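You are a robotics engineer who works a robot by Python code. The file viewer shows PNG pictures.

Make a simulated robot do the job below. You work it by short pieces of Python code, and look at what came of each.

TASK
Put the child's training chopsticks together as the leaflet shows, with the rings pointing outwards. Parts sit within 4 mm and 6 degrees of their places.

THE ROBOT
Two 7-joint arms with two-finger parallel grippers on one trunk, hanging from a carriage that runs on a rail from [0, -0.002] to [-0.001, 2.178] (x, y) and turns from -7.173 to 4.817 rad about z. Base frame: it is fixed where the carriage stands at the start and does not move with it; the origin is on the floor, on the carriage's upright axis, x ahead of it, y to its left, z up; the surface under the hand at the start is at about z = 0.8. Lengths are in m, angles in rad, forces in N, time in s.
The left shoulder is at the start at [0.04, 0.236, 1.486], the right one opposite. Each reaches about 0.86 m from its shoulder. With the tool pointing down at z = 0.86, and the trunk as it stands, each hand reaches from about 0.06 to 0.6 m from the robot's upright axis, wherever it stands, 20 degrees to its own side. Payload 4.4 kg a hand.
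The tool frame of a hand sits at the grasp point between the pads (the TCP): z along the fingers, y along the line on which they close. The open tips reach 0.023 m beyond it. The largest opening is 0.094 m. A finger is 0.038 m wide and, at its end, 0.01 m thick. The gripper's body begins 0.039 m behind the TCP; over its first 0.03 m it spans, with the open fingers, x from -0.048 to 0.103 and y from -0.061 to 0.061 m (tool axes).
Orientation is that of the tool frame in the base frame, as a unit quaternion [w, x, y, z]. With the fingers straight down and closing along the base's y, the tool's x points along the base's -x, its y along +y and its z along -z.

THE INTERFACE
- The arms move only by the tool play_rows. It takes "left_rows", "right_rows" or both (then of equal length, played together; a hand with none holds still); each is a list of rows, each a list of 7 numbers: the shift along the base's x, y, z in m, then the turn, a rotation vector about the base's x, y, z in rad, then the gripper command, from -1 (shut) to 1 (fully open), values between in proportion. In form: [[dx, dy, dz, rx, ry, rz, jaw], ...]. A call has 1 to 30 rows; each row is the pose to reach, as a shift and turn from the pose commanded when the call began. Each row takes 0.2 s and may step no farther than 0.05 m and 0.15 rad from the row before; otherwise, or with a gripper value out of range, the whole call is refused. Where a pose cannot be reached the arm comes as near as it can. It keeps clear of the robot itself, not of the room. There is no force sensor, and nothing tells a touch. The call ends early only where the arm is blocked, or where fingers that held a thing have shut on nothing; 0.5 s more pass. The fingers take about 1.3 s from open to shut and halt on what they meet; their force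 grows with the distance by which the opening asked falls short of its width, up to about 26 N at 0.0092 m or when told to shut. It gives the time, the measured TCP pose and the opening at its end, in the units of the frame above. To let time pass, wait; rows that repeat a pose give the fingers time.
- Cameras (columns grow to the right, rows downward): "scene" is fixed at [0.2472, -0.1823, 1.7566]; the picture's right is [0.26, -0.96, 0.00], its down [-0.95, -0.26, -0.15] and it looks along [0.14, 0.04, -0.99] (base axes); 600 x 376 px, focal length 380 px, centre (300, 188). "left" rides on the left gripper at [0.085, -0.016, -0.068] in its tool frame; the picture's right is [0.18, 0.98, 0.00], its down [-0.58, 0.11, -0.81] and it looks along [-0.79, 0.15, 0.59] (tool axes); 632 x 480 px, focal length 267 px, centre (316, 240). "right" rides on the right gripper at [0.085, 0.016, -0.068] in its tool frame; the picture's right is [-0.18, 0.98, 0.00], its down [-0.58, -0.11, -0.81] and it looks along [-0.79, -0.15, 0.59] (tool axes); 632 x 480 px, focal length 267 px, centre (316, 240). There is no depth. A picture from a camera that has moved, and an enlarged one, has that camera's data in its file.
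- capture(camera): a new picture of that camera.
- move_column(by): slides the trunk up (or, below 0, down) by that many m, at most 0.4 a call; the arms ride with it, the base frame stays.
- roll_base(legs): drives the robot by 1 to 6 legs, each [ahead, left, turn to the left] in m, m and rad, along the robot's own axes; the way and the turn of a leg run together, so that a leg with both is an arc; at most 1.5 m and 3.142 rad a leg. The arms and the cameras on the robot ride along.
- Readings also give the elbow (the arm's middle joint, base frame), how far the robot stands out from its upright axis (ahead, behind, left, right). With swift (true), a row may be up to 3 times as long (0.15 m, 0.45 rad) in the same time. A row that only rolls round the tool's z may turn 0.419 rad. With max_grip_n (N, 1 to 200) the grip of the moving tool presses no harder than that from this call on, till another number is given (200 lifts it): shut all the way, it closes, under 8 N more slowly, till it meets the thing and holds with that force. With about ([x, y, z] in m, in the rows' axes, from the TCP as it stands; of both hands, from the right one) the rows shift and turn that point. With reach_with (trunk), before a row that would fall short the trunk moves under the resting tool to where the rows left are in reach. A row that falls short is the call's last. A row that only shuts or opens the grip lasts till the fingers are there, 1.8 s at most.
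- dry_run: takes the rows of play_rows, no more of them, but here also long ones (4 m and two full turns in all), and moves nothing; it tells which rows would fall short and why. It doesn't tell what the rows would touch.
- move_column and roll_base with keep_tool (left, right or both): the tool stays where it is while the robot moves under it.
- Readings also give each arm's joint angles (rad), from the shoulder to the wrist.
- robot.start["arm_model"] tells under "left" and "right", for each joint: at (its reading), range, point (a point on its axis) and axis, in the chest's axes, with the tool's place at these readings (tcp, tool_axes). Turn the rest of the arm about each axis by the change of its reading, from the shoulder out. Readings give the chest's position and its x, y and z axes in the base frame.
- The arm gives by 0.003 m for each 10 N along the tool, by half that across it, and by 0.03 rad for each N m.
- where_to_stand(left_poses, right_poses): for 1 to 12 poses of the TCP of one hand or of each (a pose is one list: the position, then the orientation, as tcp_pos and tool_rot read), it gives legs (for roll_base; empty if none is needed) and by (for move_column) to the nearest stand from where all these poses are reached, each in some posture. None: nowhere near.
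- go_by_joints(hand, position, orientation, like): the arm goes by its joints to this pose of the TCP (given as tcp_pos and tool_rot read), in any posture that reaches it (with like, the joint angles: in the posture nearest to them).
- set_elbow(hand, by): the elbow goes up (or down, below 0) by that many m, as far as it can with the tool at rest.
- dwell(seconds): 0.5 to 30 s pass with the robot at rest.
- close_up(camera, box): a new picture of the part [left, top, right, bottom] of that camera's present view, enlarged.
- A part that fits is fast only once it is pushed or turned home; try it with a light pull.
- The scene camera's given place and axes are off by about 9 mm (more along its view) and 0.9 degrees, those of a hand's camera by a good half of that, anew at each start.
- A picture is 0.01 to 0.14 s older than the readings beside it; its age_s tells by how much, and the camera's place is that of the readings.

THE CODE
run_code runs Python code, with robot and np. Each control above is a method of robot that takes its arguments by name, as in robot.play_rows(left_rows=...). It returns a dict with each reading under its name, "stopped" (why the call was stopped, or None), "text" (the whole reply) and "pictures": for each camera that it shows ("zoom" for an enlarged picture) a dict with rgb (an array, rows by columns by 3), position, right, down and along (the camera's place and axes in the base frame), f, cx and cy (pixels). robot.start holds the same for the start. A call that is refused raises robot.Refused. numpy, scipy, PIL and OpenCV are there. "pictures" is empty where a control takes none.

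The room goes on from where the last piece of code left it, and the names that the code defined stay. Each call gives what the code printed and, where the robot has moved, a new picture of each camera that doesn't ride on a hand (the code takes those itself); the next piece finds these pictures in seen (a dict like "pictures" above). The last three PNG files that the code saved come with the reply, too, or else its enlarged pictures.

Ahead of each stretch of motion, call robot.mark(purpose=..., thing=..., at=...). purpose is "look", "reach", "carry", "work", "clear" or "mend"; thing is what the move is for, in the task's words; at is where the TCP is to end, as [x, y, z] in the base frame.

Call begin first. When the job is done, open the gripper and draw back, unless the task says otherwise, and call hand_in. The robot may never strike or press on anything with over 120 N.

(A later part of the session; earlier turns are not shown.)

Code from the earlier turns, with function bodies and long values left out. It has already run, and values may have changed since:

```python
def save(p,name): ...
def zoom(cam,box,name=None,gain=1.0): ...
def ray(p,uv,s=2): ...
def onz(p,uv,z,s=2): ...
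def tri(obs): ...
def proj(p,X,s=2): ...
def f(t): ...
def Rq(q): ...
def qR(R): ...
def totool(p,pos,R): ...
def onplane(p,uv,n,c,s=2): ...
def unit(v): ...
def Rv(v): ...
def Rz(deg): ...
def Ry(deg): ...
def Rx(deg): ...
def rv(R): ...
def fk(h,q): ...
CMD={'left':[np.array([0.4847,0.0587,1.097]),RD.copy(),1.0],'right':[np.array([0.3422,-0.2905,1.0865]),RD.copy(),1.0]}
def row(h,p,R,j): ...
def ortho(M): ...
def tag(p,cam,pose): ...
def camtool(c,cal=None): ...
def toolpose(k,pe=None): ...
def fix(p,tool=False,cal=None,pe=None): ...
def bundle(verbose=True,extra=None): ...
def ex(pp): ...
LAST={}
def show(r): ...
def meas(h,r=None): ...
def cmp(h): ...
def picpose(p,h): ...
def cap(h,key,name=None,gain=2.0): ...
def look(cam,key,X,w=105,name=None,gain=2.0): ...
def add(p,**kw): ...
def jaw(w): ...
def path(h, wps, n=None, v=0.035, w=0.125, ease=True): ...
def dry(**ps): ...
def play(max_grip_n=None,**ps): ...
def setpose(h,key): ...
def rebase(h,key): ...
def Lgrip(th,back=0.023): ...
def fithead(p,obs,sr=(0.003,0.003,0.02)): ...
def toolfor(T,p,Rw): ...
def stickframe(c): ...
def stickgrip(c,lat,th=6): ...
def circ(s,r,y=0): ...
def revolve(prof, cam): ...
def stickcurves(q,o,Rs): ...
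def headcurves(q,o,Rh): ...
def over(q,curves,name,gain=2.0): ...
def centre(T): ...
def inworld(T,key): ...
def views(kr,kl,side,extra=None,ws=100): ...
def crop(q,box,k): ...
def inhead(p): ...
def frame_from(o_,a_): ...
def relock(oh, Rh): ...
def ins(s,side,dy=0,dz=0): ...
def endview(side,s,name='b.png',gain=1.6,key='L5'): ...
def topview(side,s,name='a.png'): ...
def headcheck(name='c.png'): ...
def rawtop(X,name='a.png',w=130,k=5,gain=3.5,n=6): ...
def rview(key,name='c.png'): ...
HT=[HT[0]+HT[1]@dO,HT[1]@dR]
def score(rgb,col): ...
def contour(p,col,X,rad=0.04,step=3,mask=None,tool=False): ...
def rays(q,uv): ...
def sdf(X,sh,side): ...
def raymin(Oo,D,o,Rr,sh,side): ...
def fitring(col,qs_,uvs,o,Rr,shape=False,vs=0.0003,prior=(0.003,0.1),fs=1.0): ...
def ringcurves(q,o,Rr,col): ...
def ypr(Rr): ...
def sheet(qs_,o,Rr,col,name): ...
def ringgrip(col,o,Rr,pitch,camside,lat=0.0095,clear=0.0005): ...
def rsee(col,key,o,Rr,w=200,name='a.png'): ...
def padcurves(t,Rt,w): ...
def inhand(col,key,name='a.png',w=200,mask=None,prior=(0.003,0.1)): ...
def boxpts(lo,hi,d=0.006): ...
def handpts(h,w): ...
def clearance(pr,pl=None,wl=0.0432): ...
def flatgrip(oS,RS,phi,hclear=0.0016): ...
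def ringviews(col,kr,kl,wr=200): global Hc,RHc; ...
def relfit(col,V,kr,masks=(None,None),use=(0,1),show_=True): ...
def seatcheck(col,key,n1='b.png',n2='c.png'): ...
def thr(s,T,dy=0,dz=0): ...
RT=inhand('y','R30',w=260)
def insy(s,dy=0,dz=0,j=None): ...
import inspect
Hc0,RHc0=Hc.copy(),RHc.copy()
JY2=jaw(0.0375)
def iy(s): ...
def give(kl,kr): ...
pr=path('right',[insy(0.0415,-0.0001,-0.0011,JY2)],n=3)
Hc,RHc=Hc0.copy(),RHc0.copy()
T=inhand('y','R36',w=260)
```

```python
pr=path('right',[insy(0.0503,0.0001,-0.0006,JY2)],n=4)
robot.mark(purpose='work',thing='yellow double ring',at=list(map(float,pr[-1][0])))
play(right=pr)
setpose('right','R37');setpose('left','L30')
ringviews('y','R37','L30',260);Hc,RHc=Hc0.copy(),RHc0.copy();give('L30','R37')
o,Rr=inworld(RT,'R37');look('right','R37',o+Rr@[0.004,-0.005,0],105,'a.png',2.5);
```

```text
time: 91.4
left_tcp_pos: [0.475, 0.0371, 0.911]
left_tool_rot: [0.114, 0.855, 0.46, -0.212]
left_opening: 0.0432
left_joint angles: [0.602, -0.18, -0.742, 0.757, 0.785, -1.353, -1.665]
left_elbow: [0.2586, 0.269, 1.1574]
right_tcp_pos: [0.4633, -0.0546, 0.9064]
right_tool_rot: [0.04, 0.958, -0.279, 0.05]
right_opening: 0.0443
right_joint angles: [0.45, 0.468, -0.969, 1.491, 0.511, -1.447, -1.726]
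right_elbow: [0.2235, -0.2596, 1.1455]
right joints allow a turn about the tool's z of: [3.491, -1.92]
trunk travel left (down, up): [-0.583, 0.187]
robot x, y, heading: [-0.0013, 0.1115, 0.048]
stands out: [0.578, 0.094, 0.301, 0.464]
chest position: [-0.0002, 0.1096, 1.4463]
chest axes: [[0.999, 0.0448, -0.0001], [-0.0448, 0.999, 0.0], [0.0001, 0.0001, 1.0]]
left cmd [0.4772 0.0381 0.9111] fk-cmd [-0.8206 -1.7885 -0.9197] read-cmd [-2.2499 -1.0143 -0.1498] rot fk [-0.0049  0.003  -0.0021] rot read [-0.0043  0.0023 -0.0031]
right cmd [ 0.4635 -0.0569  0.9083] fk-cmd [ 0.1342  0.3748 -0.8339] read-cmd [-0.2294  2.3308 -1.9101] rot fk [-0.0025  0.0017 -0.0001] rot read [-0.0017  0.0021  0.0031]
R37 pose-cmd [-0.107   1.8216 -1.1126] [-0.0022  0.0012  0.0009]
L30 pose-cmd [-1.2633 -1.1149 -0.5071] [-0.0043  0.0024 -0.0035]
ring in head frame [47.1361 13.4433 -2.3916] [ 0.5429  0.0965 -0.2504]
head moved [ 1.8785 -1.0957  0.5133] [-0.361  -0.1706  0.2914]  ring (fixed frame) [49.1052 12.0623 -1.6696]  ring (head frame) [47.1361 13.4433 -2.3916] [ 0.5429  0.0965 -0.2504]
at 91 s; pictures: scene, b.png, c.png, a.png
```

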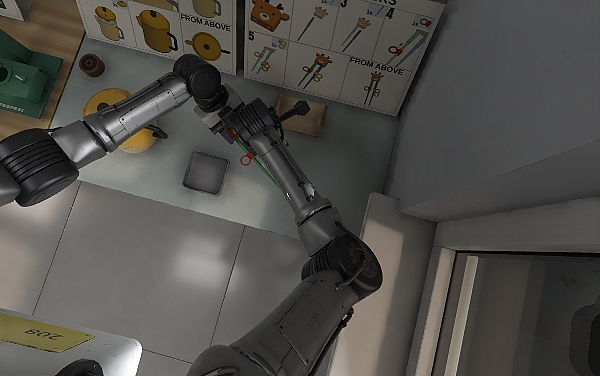

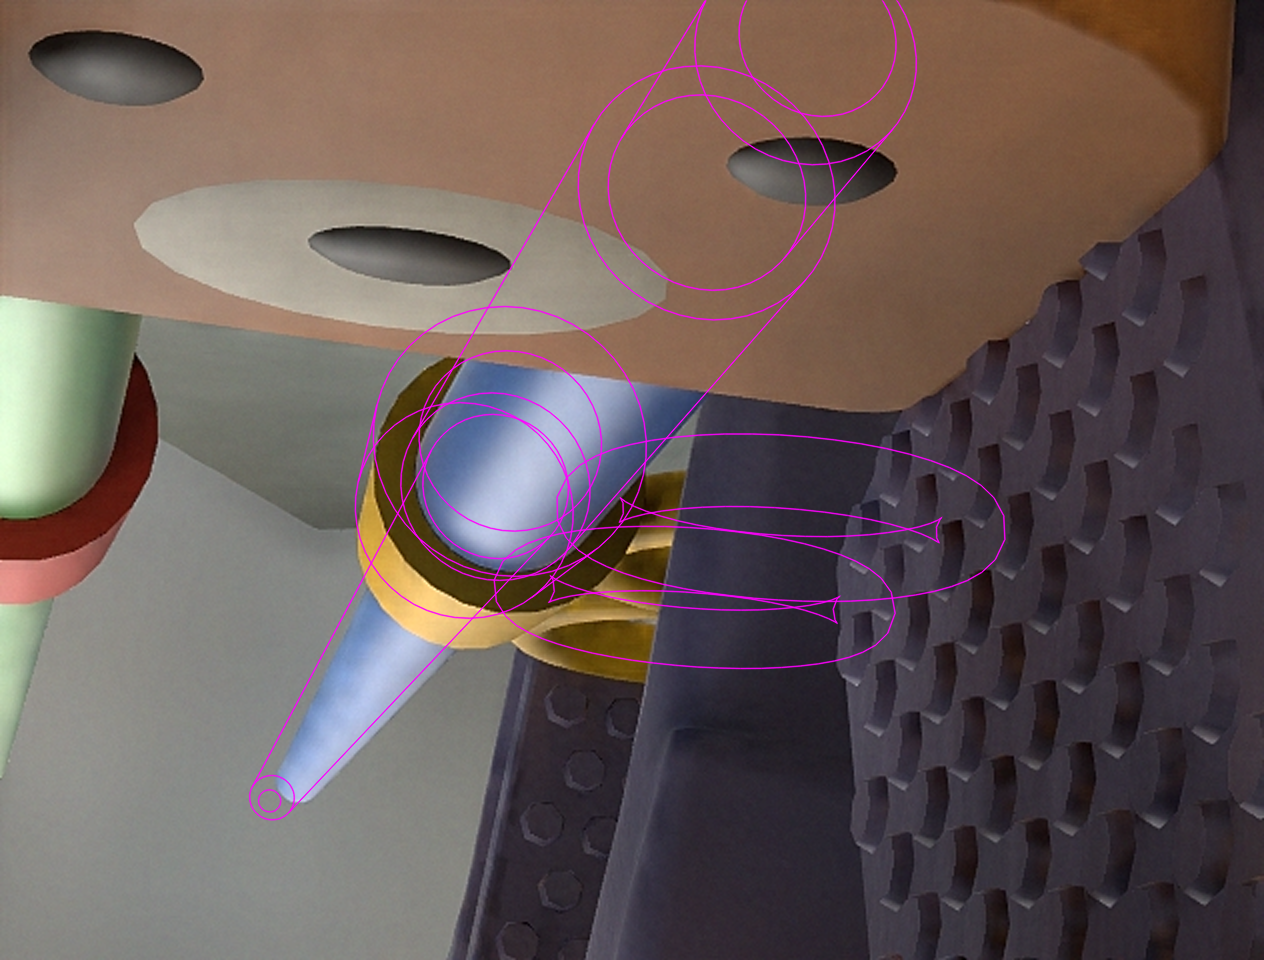

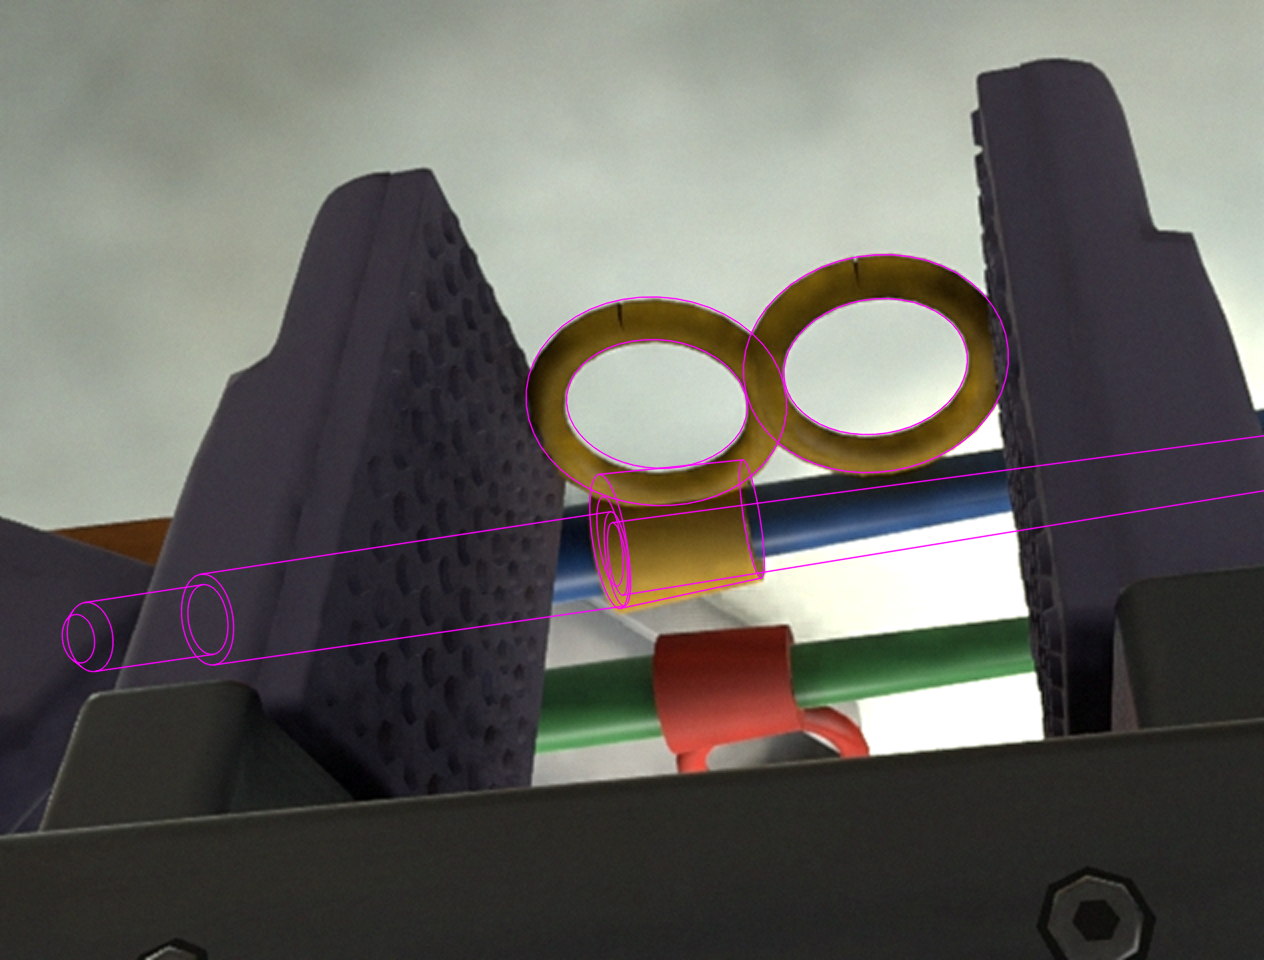

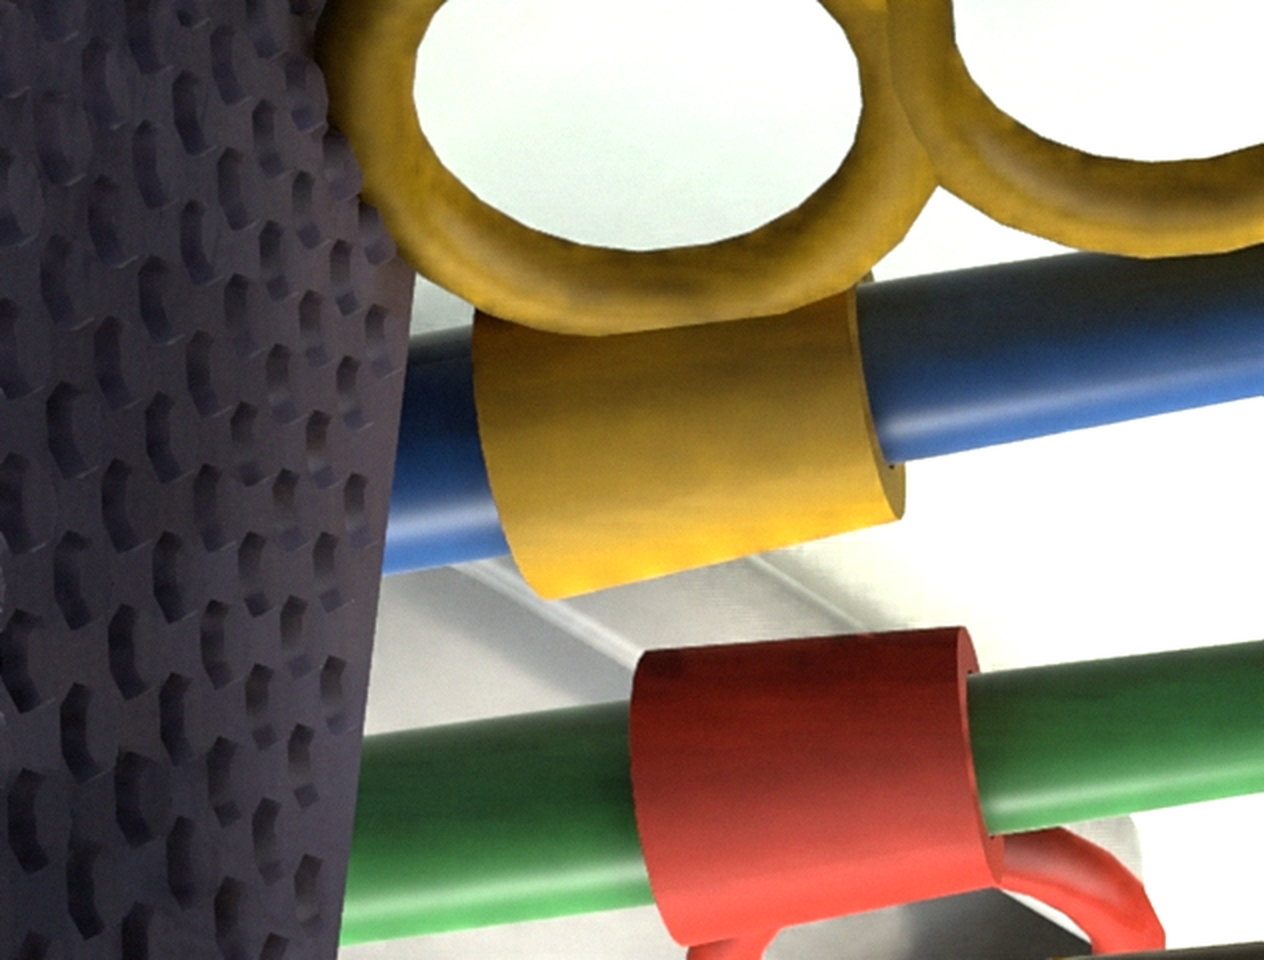

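```python
def simelbow(h,pp):
    C=ortho(np.array(LAST['chest axes']).T);c=np.array(LAST['chest position']);q=np.array(LAST[h+'_joint angles'],float);out=[]
    for p,R,_ in pp:
        for it in range(6):
            p0,R0,pts=fk(h,q);e=np.r_[C.T@(p-c)-p0,rv(C.T@R@R0.T)]
            J=np.array([np.r_[(fk(h,q+1e-5*d)[0]-p0),rv(fk(h,q+1e-5*d)[1]@R0.T)]/1e-5 for d in np.eye(7)]).T
            q=q+J.T@np.linalg.solve(J@J.T+1e-5*np.eye(6),e)
        out.append(np.r_[c+C@fk(h,q)[2][3],q])
    return np.array(out)
p0,R0,_=insy(0.048,0.0,-0.0003);JO=jaw(0.056)
for end in ([0.50,-0.15,0.98],[0.52,-0.17,0.98],[0.54,-0.17,0.99],[0.53,-0.19,0.98]):
    pp=path('right',[(p0+[0,0,0.02],R0,JO),(np.array(end),R0,JO)])
    print(end,simelbow('right',pp)[-1],dry(right=pp))
print(simelbow('right',[insy(0.098)])[-1])
sc=cap('scene','S');q=fix(sc)
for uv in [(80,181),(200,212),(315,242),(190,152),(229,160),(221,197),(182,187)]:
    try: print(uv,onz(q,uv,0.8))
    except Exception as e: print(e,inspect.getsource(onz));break
```

```text
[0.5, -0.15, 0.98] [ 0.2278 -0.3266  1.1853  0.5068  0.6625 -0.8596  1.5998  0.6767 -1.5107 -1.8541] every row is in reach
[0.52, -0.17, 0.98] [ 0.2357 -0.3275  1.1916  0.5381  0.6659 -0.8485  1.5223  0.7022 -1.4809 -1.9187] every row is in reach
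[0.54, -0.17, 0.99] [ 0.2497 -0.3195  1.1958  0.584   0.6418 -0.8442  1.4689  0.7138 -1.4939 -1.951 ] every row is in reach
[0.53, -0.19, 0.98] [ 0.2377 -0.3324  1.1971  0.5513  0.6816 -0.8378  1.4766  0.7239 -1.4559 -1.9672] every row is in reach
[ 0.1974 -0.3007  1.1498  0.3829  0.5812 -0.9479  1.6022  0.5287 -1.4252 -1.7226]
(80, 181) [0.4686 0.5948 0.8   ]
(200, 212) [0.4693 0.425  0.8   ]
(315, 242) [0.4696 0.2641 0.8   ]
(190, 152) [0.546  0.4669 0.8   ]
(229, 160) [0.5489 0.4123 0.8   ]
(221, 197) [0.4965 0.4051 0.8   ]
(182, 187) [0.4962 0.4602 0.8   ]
at 91 s; pictures: scene
```

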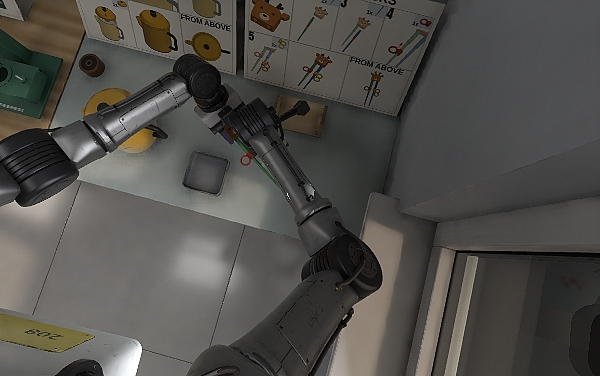

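```python
end=np.array([0.505,-0.165,0.975])
robot.mark(purpose='clear',thing='yellow double ring',at=list(map(float,end)))
play(right=[(p0,R0,JY2),(p0,R0,JO)])
if LAST['right_opening']>0.052:
    pp=path('right',[(p0+[0,0,0.018]+RHc@[0.001,0.004,0],R0,JO),(p0+[0,0,0.04]+RHc@[0.02,0.03,0],R0,JO),(end,R0,JO)],v=0.025)
    clearance(pp);play(right=pp)
    setpose('left','L31');setpose('right','R38');Hc,RHc=inworld(HT,'L31');ps=seatcheck('y','L31')
    q=rawtop(Hc+RHc@[0.06,0,0],'a.png',w=260,k=2.4,gain=2.5)
```

```text
time: 92.3
left_tcp_pos: [0.4774, 0.0388, 0.9105]
left_tool_rot: [0.113, 0.855, 0.46, -0.211]
left_opening: 0.0432
left_joint angles: [0.602, -0.178, -0.742, 0.757, 0.784, -1.353, -1.665]
left_elbow: [0.2586, 0.269, 1.1574]
right_tcp_pos: [0.4647, -0.0543, 0.9093]
right_tool_rot: [0.04, 0.958, -0.279, 0.05]
right_opening: 0.0565
right_joint angles: [0.454, 0.464, -0.969, 1.489, 0.511, -1.449, -1.724]
right_elbow: [0.2241, -0.2577, 1.143]
right joints allow a turn about the tool's z of: [3.491, -1.92]
trunk travel left (down, up): [-0.583, 0.187]
robot x, y, heading: [-0.0013, 0.1115, 0.048]
stands out: [0.579, 0.094, 0.301, 0.463]
chest position: [-0.0002, 0.1096, 1.4463]
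chest axes: [[0.999, 0.0448, 0.0], [-0.0448, 0.999, 0.0], [0.0, 0.0, 1.0]]
left cmd [0.4772 0.0381 0.9111] fk-cmd [-0.3932 -0.2461 -1.4905] read-cmd [ 0.1501  0.6857 -0.6498] rot fk [-0.0024  0.0024 -0.0012] rot read [-0.0017  0.0015 -0.0033]
right cmd [ 0.4647 -0.0549  0.9086] fk-cmd [0.7716 0.3395 0.2623] read-cmd [0.0058 0.6445 0.6938] rot fk [-0.0013 -0.0002 -0.0018] rot read [-0.0017  0.0021  0.0031]
mm to left hand / sticks / table / sill plane
[[ 15  22  44  66  90 113 124]
 [ 11  30  51  70  90 108 117]
 [ 94 111 123 132 141 147 149]
 [163 151 130 109  88  66  54]]
time: 94.1
left_tcp_pos: [0.4773, 0.0386, 0.9105]
left_tool_rot: [0.113, 0.855, 0.46, -0.211]
left_opening: 0.0432
left_joint angles: [0.602, -0.178, -0.742, 0.759, 0.784, -1.354, -1.663]
left_elbow: [0.2603, 0.2686, 1.1575]
right_tcp_pos: [0.5073, -0.1641, 0.9749]
right_tool_rot: [0.039, 0.958, -0.279, 0.05]
right_opening: 0.0565
right_joint angles: [0.508, 0.674, -0.848, 1.562, 0.688, -1.485, -1.892]
right_elbow: [0.2246, -0.3299, 1.1888]
right joints allow a turn about the tool's z of: [4.712, -1.222]
trunk travel left (down, up): [-0.583, 0.187]
robot x, y, heading: [-0.0013, 0.1115, 0.048]
stands out: [0.578, 0.094, 0.301, 0.534]
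chest position: [-0.0002, 0.1096, 1.4459]
chest axes: [[0.999, 0.0448, -0.0001], [-0.0448, 0.999, -0.0001], [0.0001, 0.0001, 1.0]]
left cmd [0.4772 0.0381 0.9111] fk-cmd [-0.3401 -0.6409 -1.3176] read-cmd [ 0.0501  0.4857 -0.6498] rot fk [-0.0028  0.0026 -0.0005] rot read [-0.0017  0.0015 -0.0033]
right cmd [ 0.505 -0.165  0.975] fk-cmd [ 1.3767 -0.9253  0.1909] read-cmd [ 2.3  0.9 -0.1] rot fk [-0.0014  0.0016 -0.001 ] rot read [0.0002 0.0015 0.0032]
L31 pose-cmd [ 0.1585  0.0238 -0.8264] [-0.0022  0.0016 -0.0022]
R38 pose-cmd [1.2504 0.0435 0.3067] [-0.0013  0.0018  0.0006]
at 94 s; pictures: scene, b.png, c.png, a.png
```

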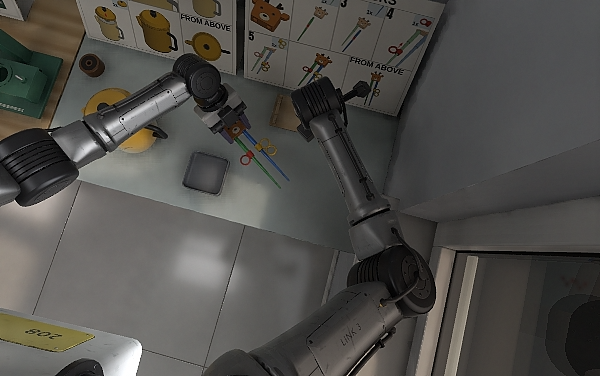

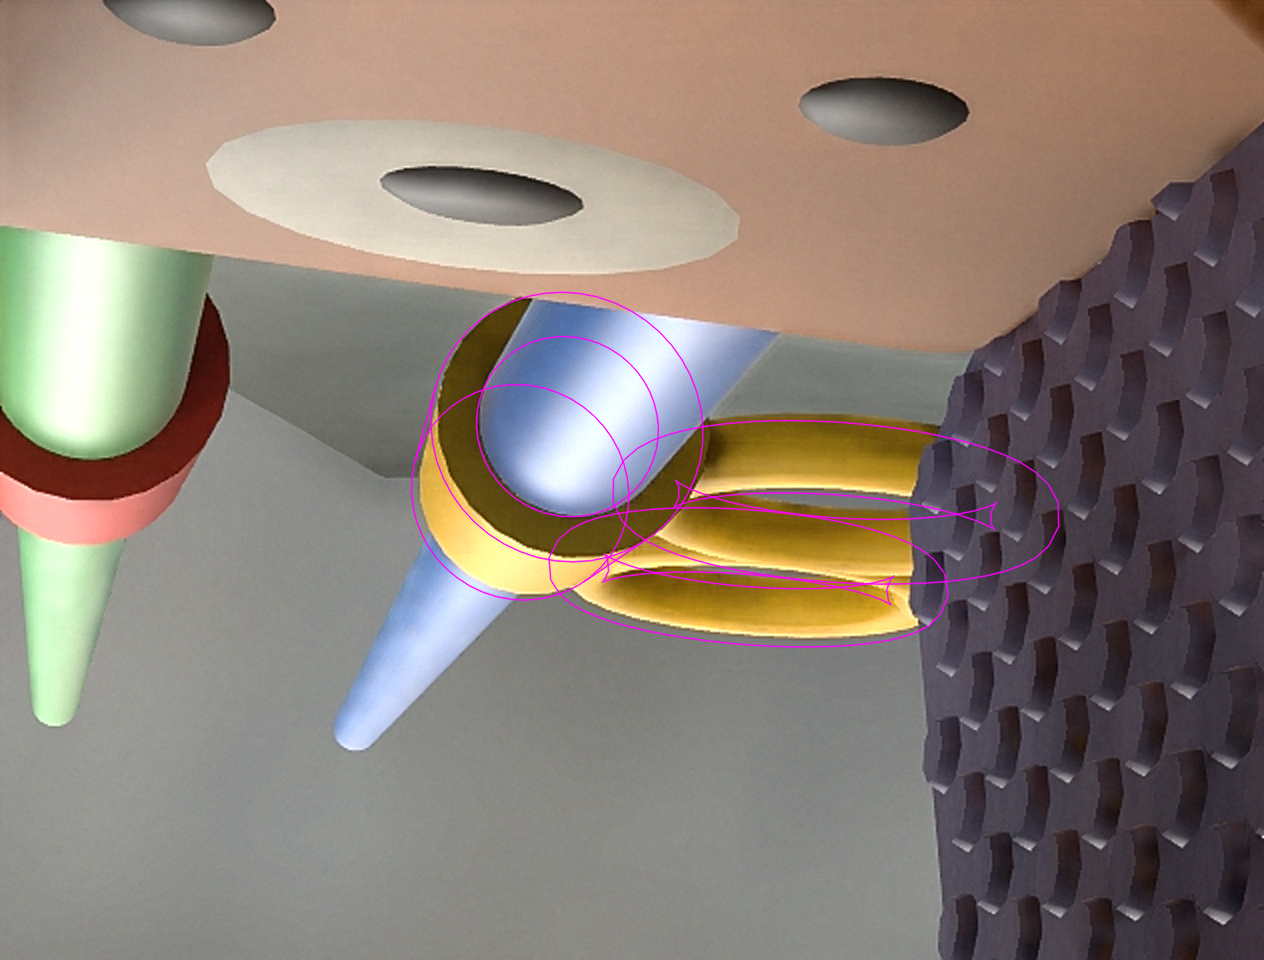

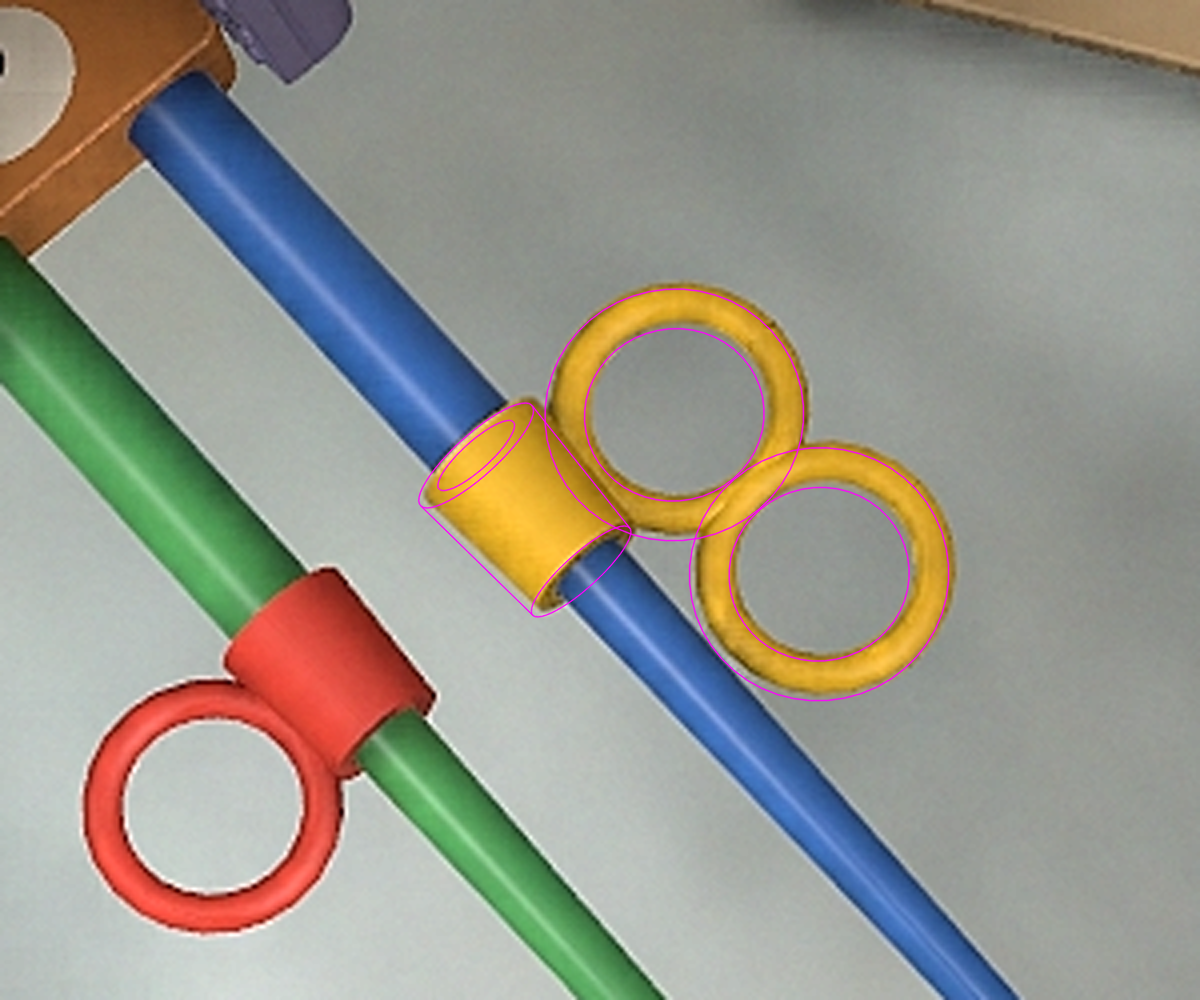

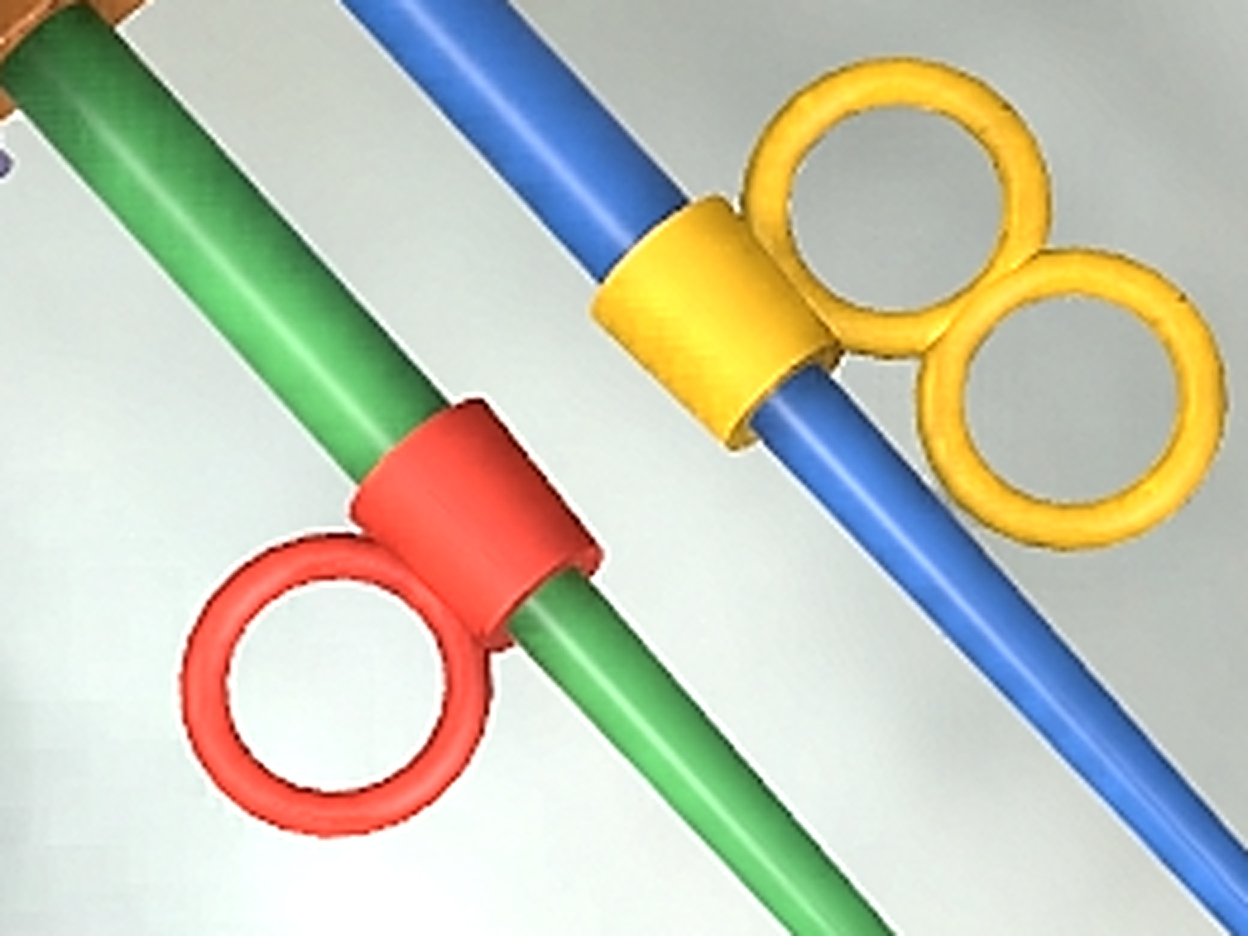

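```python
zoom('scene',[240,0,440,125],'a.png',2.0)
zt=zoom('scene',[160,110,330,216],'b.png',1.8)
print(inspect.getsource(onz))
q=fix(cap('scene','S'))
for uv in [(80,181),(200,212),(315,242)]: print('edge',onz(q,np.array(uv)*2,0.8))
TR=np.array([onz(q,np.array(uv)*2,0.82) for uv in [(191,150),(230,159),(221,197),(181,187)]]);print(TR)
from matplotlib.path import Path as _P
```

```text
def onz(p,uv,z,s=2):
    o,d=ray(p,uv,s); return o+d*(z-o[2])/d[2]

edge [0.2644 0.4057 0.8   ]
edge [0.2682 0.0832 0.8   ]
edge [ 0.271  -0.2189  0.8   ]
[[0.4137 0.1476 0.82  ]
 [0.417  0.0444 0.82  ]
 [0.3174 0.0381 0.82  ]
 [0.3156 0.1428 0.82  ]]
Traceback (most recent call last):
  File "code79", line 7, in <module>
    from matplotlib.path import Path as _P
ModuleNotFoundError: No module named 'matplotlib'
at 94 s; pictures: a.png, b.png
```

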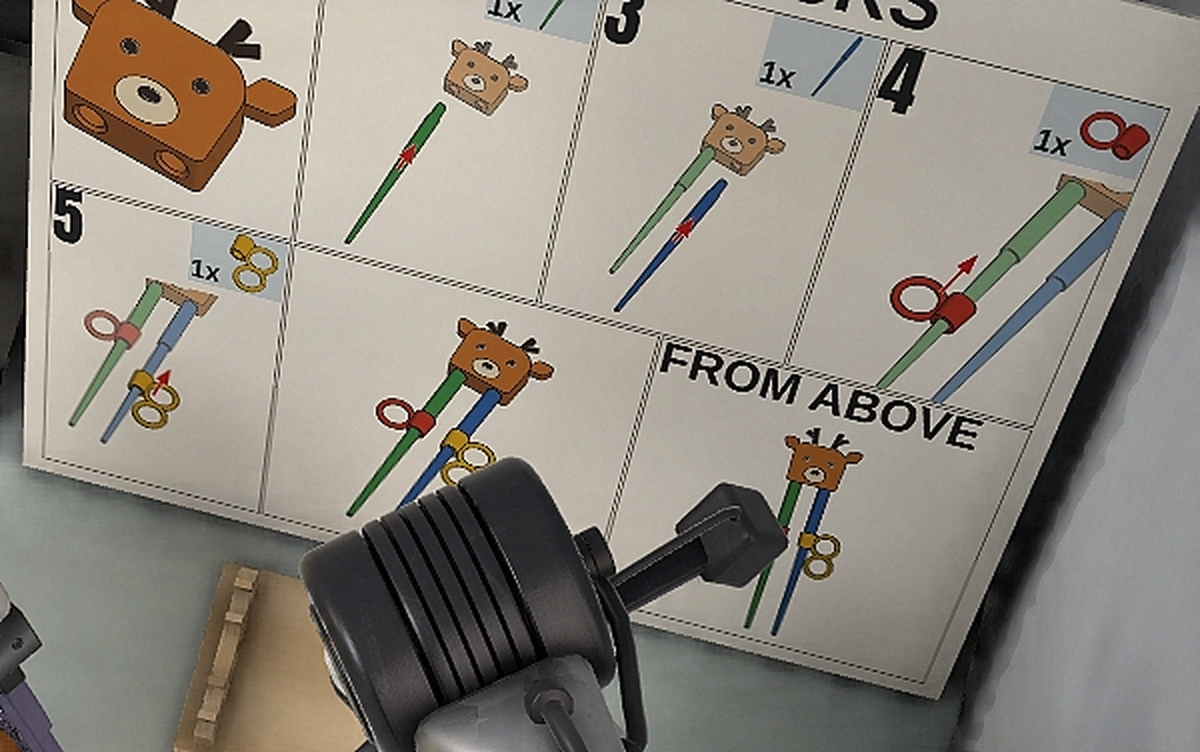

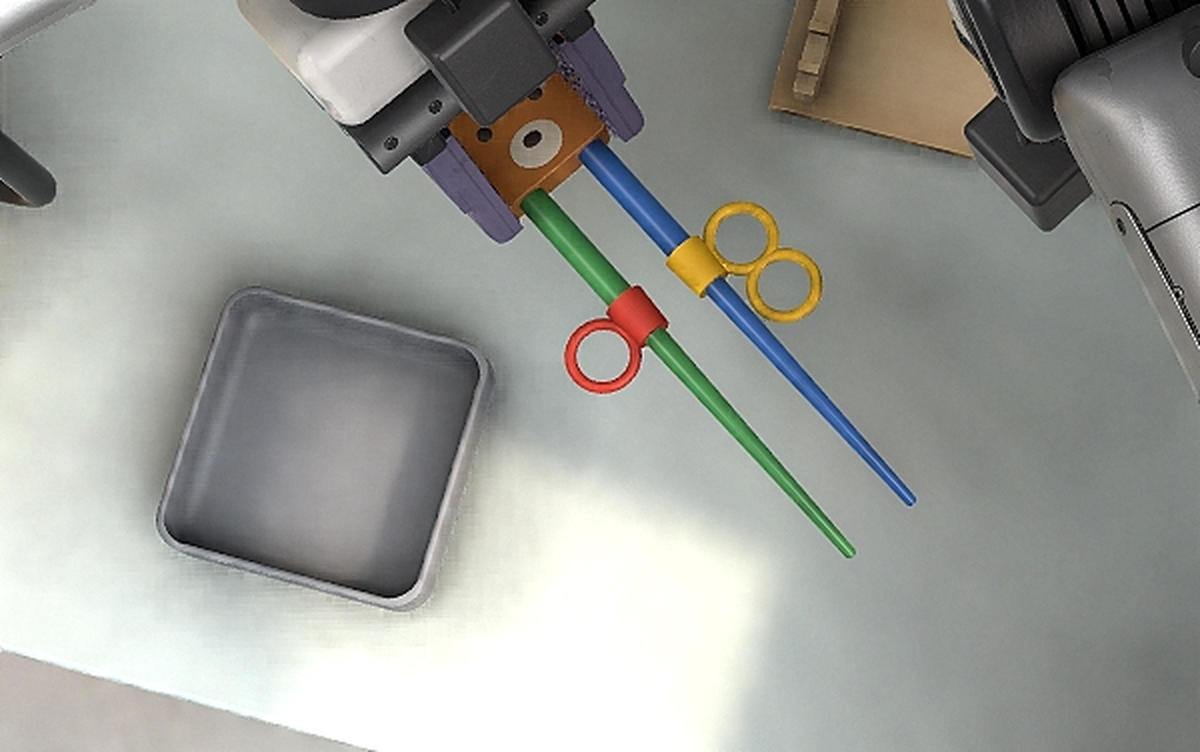

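```python
def dbox(P,lo,hi): return np.linalg.norm(np.maximum(np.maximum(np.array(lo)-P,P-np.array(hi)),0),axis=1).min()
ASM=np.vstack([boxpts([-.048,-.036,-.008],[0,.036,.008],.004),boxpts([0,-.018,-.005],[.165,.018,.005],.004),boxpts([.045,-.044,-.007],[.095,.044,.007],.004)])
print('HT',HT)
for x,y,a in [(0.468,0.024,237),(0.468,0.01,237),(0.46,0.0,237),(0.45,-0.01,237),(0.46,0.0,245),(0.45,-0.01,245),(0.475,0.03,245),(0.475,0.04,250),(0.48,0.06,255),(0.43,0.0,260),(0.47,0.02,242)]:
    h=np.array([x,y,0.8082]);Rh=Rz(a);t,Rt=toolfor(HT,h,Rh)
    B=t+handpts('left',0.066)@Rt.T;A=h+ASM@Rh.T;P=np.vstack([A,B])
    pp=path('left',[(t,Rt,-1)])
    print(x,y,a,'tray',round(dbox(P,[.314,.038,.8],[.419,.148,.825])*1e3),'rack',round(dbox(P,[.533,-.165,.8],[.626,-.02,.85])*1e3),'handle',round(dbox(P,[.39,.18,.8],[.44,.3,.9])*1e3),'maxx',round(P[:,0].max(),3),'minz',round(B[:,2].min(),4),simelbow('left',pp)[-1][3:].round(2),dry(left=pp)[:90])
```

```text
HT [array([-0.0042,  0.    ,  0.0283]), array([[-0.8864,  0.0038, -0.4628],
       [ 0.0045,  1.    , -0.0006],
       [ 0.4628, -0.0026, -0.8864]])]
0.468 0.024 237 tray 6 rack 33 handle 69 maxx 0.574 minz 0.8025 [ 1.15 -0.77 -0.92 -0.49  1.61 -1.2  -1.02] left hand would fall short: row 2, 3 (row 2: the arm is stretched; short by 0.006 m and 0.
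0.468 0.01 237 tray 11 rack 26 handle 81 maxx 0.574 minz 0.8025 [ 0.5  -0.16 -0.85  0.78  0.75 -1.27 -1.64] left hand would fall short: row 2, 3 (row 2: the arm is stretched; short by 0.011 m and 0.
0.46 0.0 237 tray 10 rack 27 handle 85 maxx 0.566 minz 0.8025 [ 0.67 -0.32 -0.82  0.29  0.86 -1.08 -1.84] left hand would fall short: row 2, 3 (row 2: the arm is stretched; short by 0.011 m and 0.
0.45 -0.01 237 tray 7 rack 30 handle 83 maxx 0.556 minz 0.8025 [ 0.67 -0.35 -0.78  0.26  0.83 -1.07 -1.85] left hand would fall short: row 2, 3 (row 2: the arm is stretched; short by 0.011 m and 0.
0.46 0.0 245 tray 8 rack 30 handle 65 maxx 0.555 minz 0.8025 [ 0.68 -0.35 -0.72  0.23  0.83 -0.99 -1.78] left hand would fall short: row 3 (row 3: the arm is stretched; short by 0.026 m and 0.035
0.45 -0.01 245 tray 4 rack 34 handle 61 maxx 0.545 minz 0.8025 [ 0.97 -0.61 -0.55 -0.58  0.99 -0.69 -2.15] left hand would fall short: row 3 (row 3: the arm would meet the robot's body; short by 0.
0.475 0.03 245 tray 11 rack 31 handle 61 maxx 0.57 minz 0.8025 [ 0.17  0.12 -0.95  1.63  0.58 -1.5  -1.14] left hand would fall short: row 3 (row 3: the arm is stretched; short by 0.022 m and 0.035
0.475 0.04 250 tray 10 rack 32 handle 49 maxx 0.563 minz 0.8025 [ 0.75 -0.33 -0.62  0.07  0.87 -0.93 -1.86] left hand would fall short: row 3 (row 3: the arm is stretched; short by 0.005 m and 0.017
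0.48 0.06 255 tray 12 rack 28 handle 31 maxx 0.56 minz 0.8025 [ 0.61 -0.2  -0.64  0.43  0.8  -1.02 -1.66] every row is in reach
0.43 0.0 260 tray 0 rack 60 handle 18 maxx 0.502 minz 0.8025 [ 0.44 -0.21 -0.71  0.7   0.66 -1.02 -1.37] every row is in reach
0.47 0.02 242 tray 8 rack 29 handle 69 maxx 0.569 minz 0.8025 [ 0.85 -0.44 -0.74 -0.19  0.99 -0.93 -2.06] left hand would fall short: row 3 (row 3: the arm is stretched; short by 0.026 m and 0.017
at 94 s; pictures: scene
```

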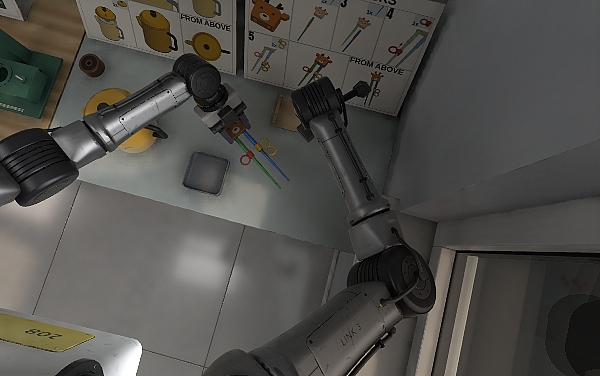

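```python
HF=np.array([0.473,0.010,0.8080]);RF=Rz(237);tF,RtF=toolfor(HT,HF,RF)
B=tF+handpts('left',0.062)@RtF.T;P=np.vstack([HF+ASM@RF.T,B]);print('tray',dbox(P,[.314,.038,.8],[.419,.148,.825]),'rack',dbox(P,[.533,-.165,.8],[.626,-.02,.85]))
robot.mark(purpose='carry',thing='training chopsticks',at=list(map(float,tF)))
z0=LAST['chest position'][2]
r=robot.move_column(by=-0.055);show(r);print(r['stopped'])
dzc=LAST['chest position'][2]-z0;print(dzc)
for h in('left','right'): CMD[h][0]=CMD[h][0]+[0,0,dzc];cmp(h)
setpose('left','L32');setpose('right','R39');Hc,RHc=inworld(HT,'L32');print(Hc,ypr(RHc))
cap('right','R39','a.png');cap('left','L32','b.png');
```

```text
tray 0.017500659991109488 rack 0.023637548611736493
time: 95.4
left_tcp_pos: [0.4769, 0.0373, 0.856]
left_tool_rot: [0.113, 0.855, 0.46, -0.211]
left_opening: 0.0432
left_joint angles: [0.602, -0.178, -0.742, 0.763, 0.782, -1.356, -1.663]
left_elbow: [0.2622, 0.2682, 1.1025]
right_tcp_pos: [0.5067, -0.1645, 0.9189]
right_tool_rot: [0.04, 0.958, -0.279, 0.05]
right_opening: 0.0565
right_joint angles: [0.503, 0.67, -0.84, 1.562, 0.682, -1.487, -1.897]
right_elbow: [0.2239, -0.3316, 1.133]
trunk travel left (down, up): [-0.528, 0.242]
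robot x, y, heading: [-0.0013, 0.1115, 0.048]
stands out: [0.579, 0.094, 0.301, 0.534]
chest position: [0.0009, 0.1104, 1.3899]
chest axes: [[0.999, 0.0447, 0.0002], [-0.0447, 0.999, -0.0002], [-0.0003, 0.0002, 1.0]]
None
-0.05600000000000005
left cmd [0.4772 0.0381 0.8551] fk-cmd [ 1.2782 -0.3673 -0.064 ] read-cmd [-0.3499 -0.8143  0.8502] rot fk [-0.0028 -0.0003 -0.0031] rot read [-0.0017  0.0015 -0.0033]
right cmd [ 0.505 -0.165  0.919] fk-cmd [2.6658 0.2857 0.099 ] read-cmd [ 1.7  0.5 -0.1] rot fk [-0.0012 -0.0001  0.0006] rot read [-0.0017  0.0021  0.0031]
L32 pose-cmd [ 0.6786 -0.1621  0.5105] [-0.0025  0.0001 -0.0032]
R39 pose-cmd [1.8146 0.1907 0.6216] [-0.0012  0.0004  0.0008]
[0.4686 0.0238 0.8325] [-123.1841   -0.1229    0.0739]
at 95 s; pictures: scene, a.png, b.png
```

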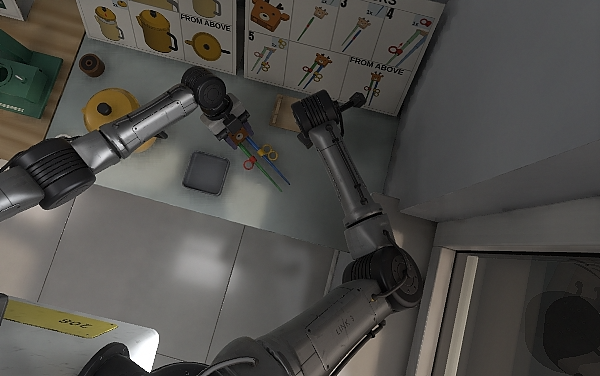

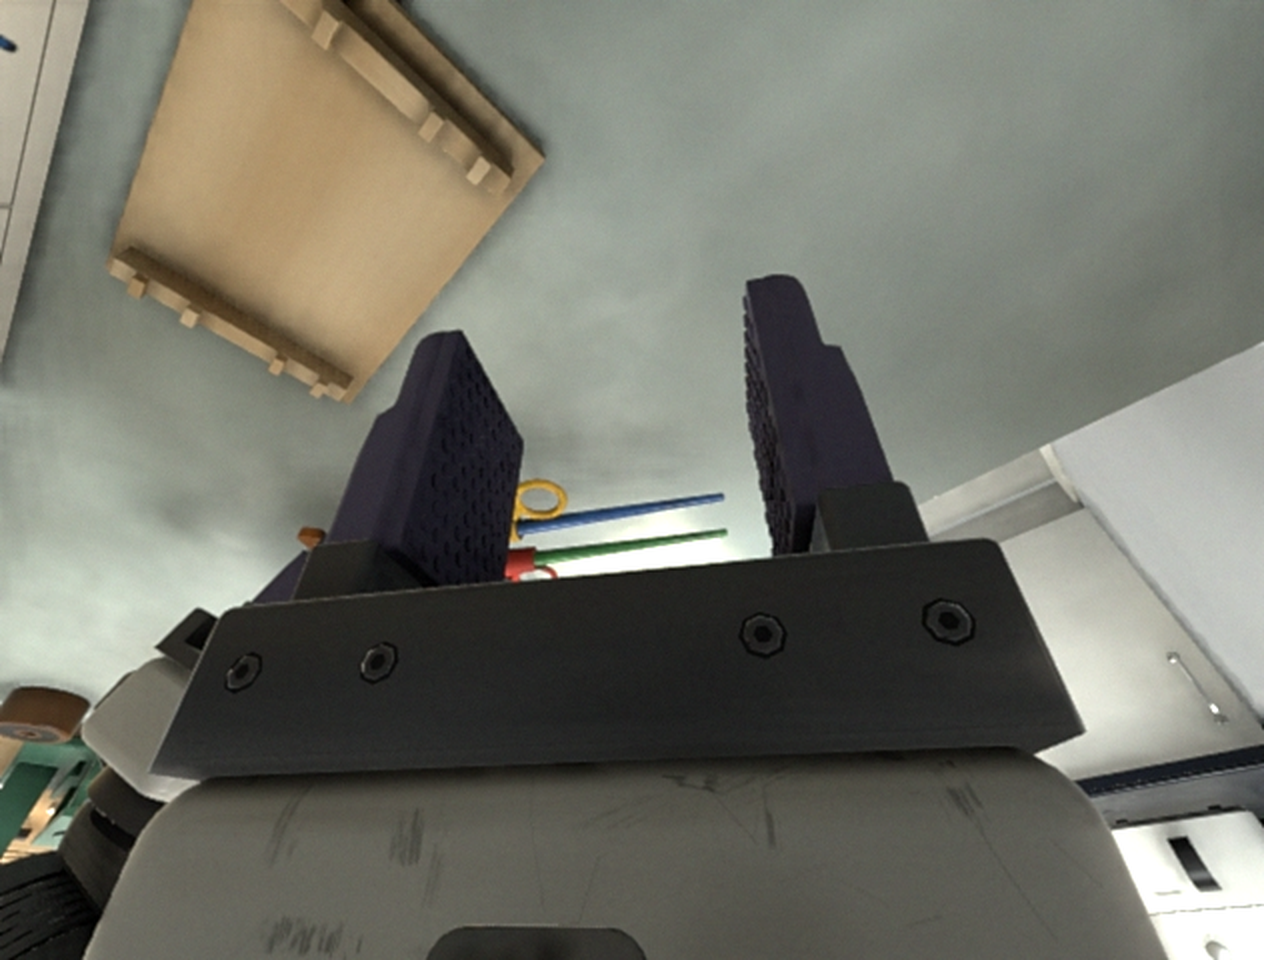

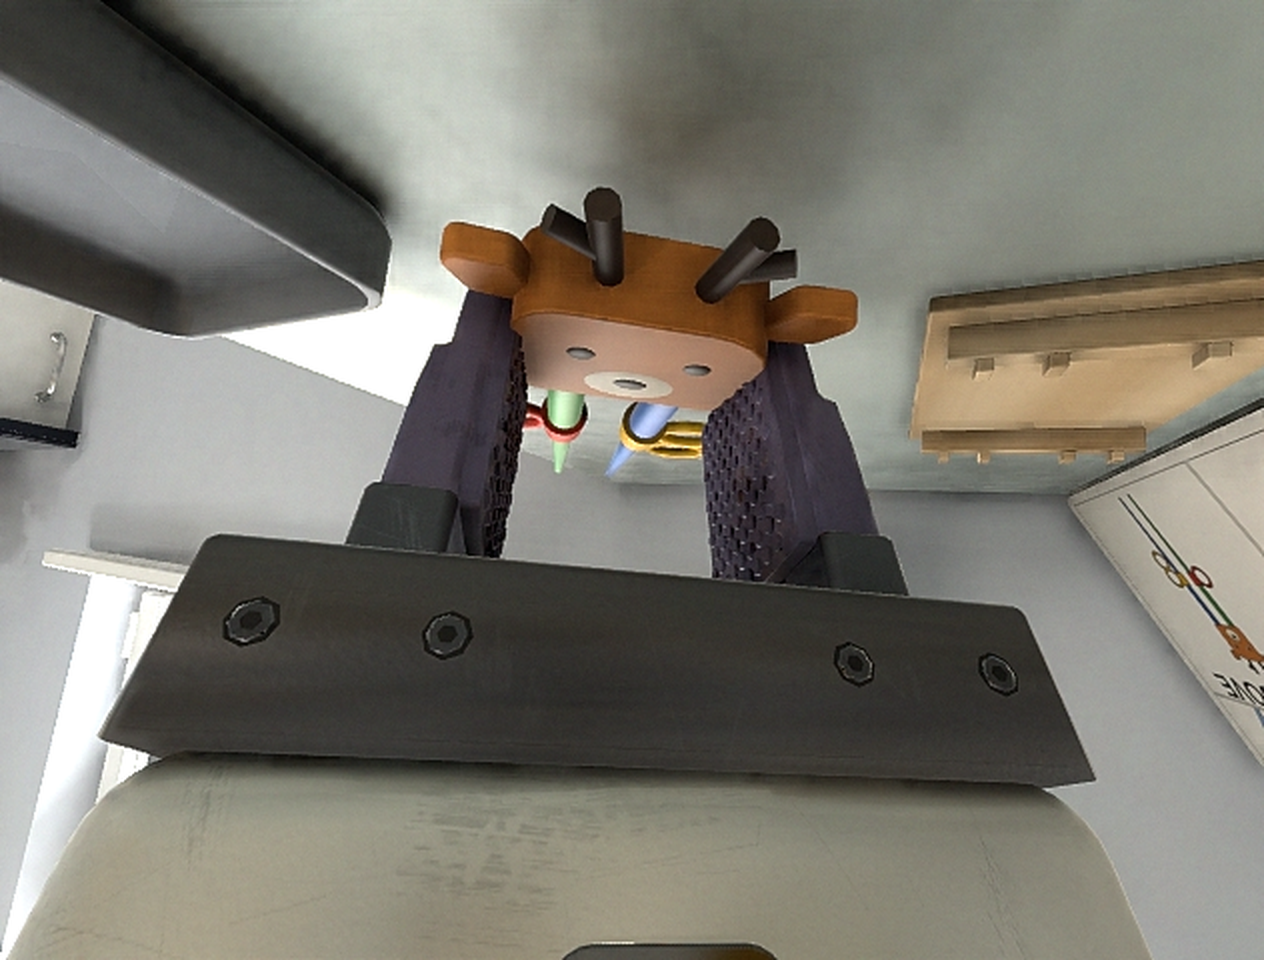

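```python
pl=path('left',[(tF+[-0.001,0.003,0.010],RtF,-1),(tF+[0,0,-0.0002],RtF,-1)],n=5)
d=dry(left=pl);print(d)
if d.startswith('every'):
    play(left=pl)
    setpose('left','L33');setpose('right','R40');Hc,RHc=inworld(HT,'L33');print(Hc,ypr(RHc))
    look('left','L33',Hc+RHc@[-0.02,0,-0.005],260,'a.png');look('right','R40',Hc+RHc@[0.06,0.02,0],280,'b.png');headcheck()
```

```text
every row is in reach
time: 96.7
left_tcp_pos: [0.4825, 0.0238, 0.831]
left_tool_rot: [0.114, 0.855, 0.461, -0.21]
left_opening: 0.0432
left_joint angles: [0.684, -0.279, -0.721, 0.459, 0.803, -1.22, -1.782]
left_elbow: [0.2755, 0.2332, 1.1324]
right_tcp_pos: [0.5057, -0.1649, 0.9191]
right_tool_rot: [0.04, 0.958, -0.279, 0.05]
right_opening: 0.0565
right_joint angles: [0.503, 0.668, -0.84, 1.562, 0.681, -1.487, -1.895]
right_elbow: [0.2258, -0.3328, 1.1315]
left joints allow a turn about the tool's z of: [1.222, -1.745]
trunk travel left (down, up): [-0.528, 0.242]
robot x, y, heading: [-0.0013, 0.1115, 0.048]
stands out: [0.58, 0.094, 0.305, 0.533]
chest position: [0.0007, 0.1105, 1.3899]
chest axes: [[0.999, 0.0448, 0.0001], [-0.0448, 0.999, 0.0], [-0.0001, 0.0, 1.0]]
left cmd [0.4822 0.0241 0.8309] fk-cmd [ 0.5521  0.1087 -0.2088] read-cmd [ 0.2501 -0.3143  0.0502] rot fk [-0.0041  0.0012 -0.0022] rot read [-0.0021 -0.0009 -0.001 ]
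right cmd [ 0.505 -0.165  0.919] fk-cmd [ 2.5243  1.6689 -0.1225] read-cmd [0.7 0.1 0.1] rot fk [ 0.0001 -0.0007 -0.0002] rot read [-0.0017  0.0021  0.0031]
L33 pose-cmd [0.4836 0.274  0.2322] [-0.0029  0.0011 -0.0017]
R40 pose-cmd [0.9855 0.8045 0.3808] [-0.0006  0.0001  0.0001]
[0.4734 0.0102 0.8081] [-123.0999   -0.1729    0.0343]
at 97 s; pictures: scene, a.png, b.png, c.png
```

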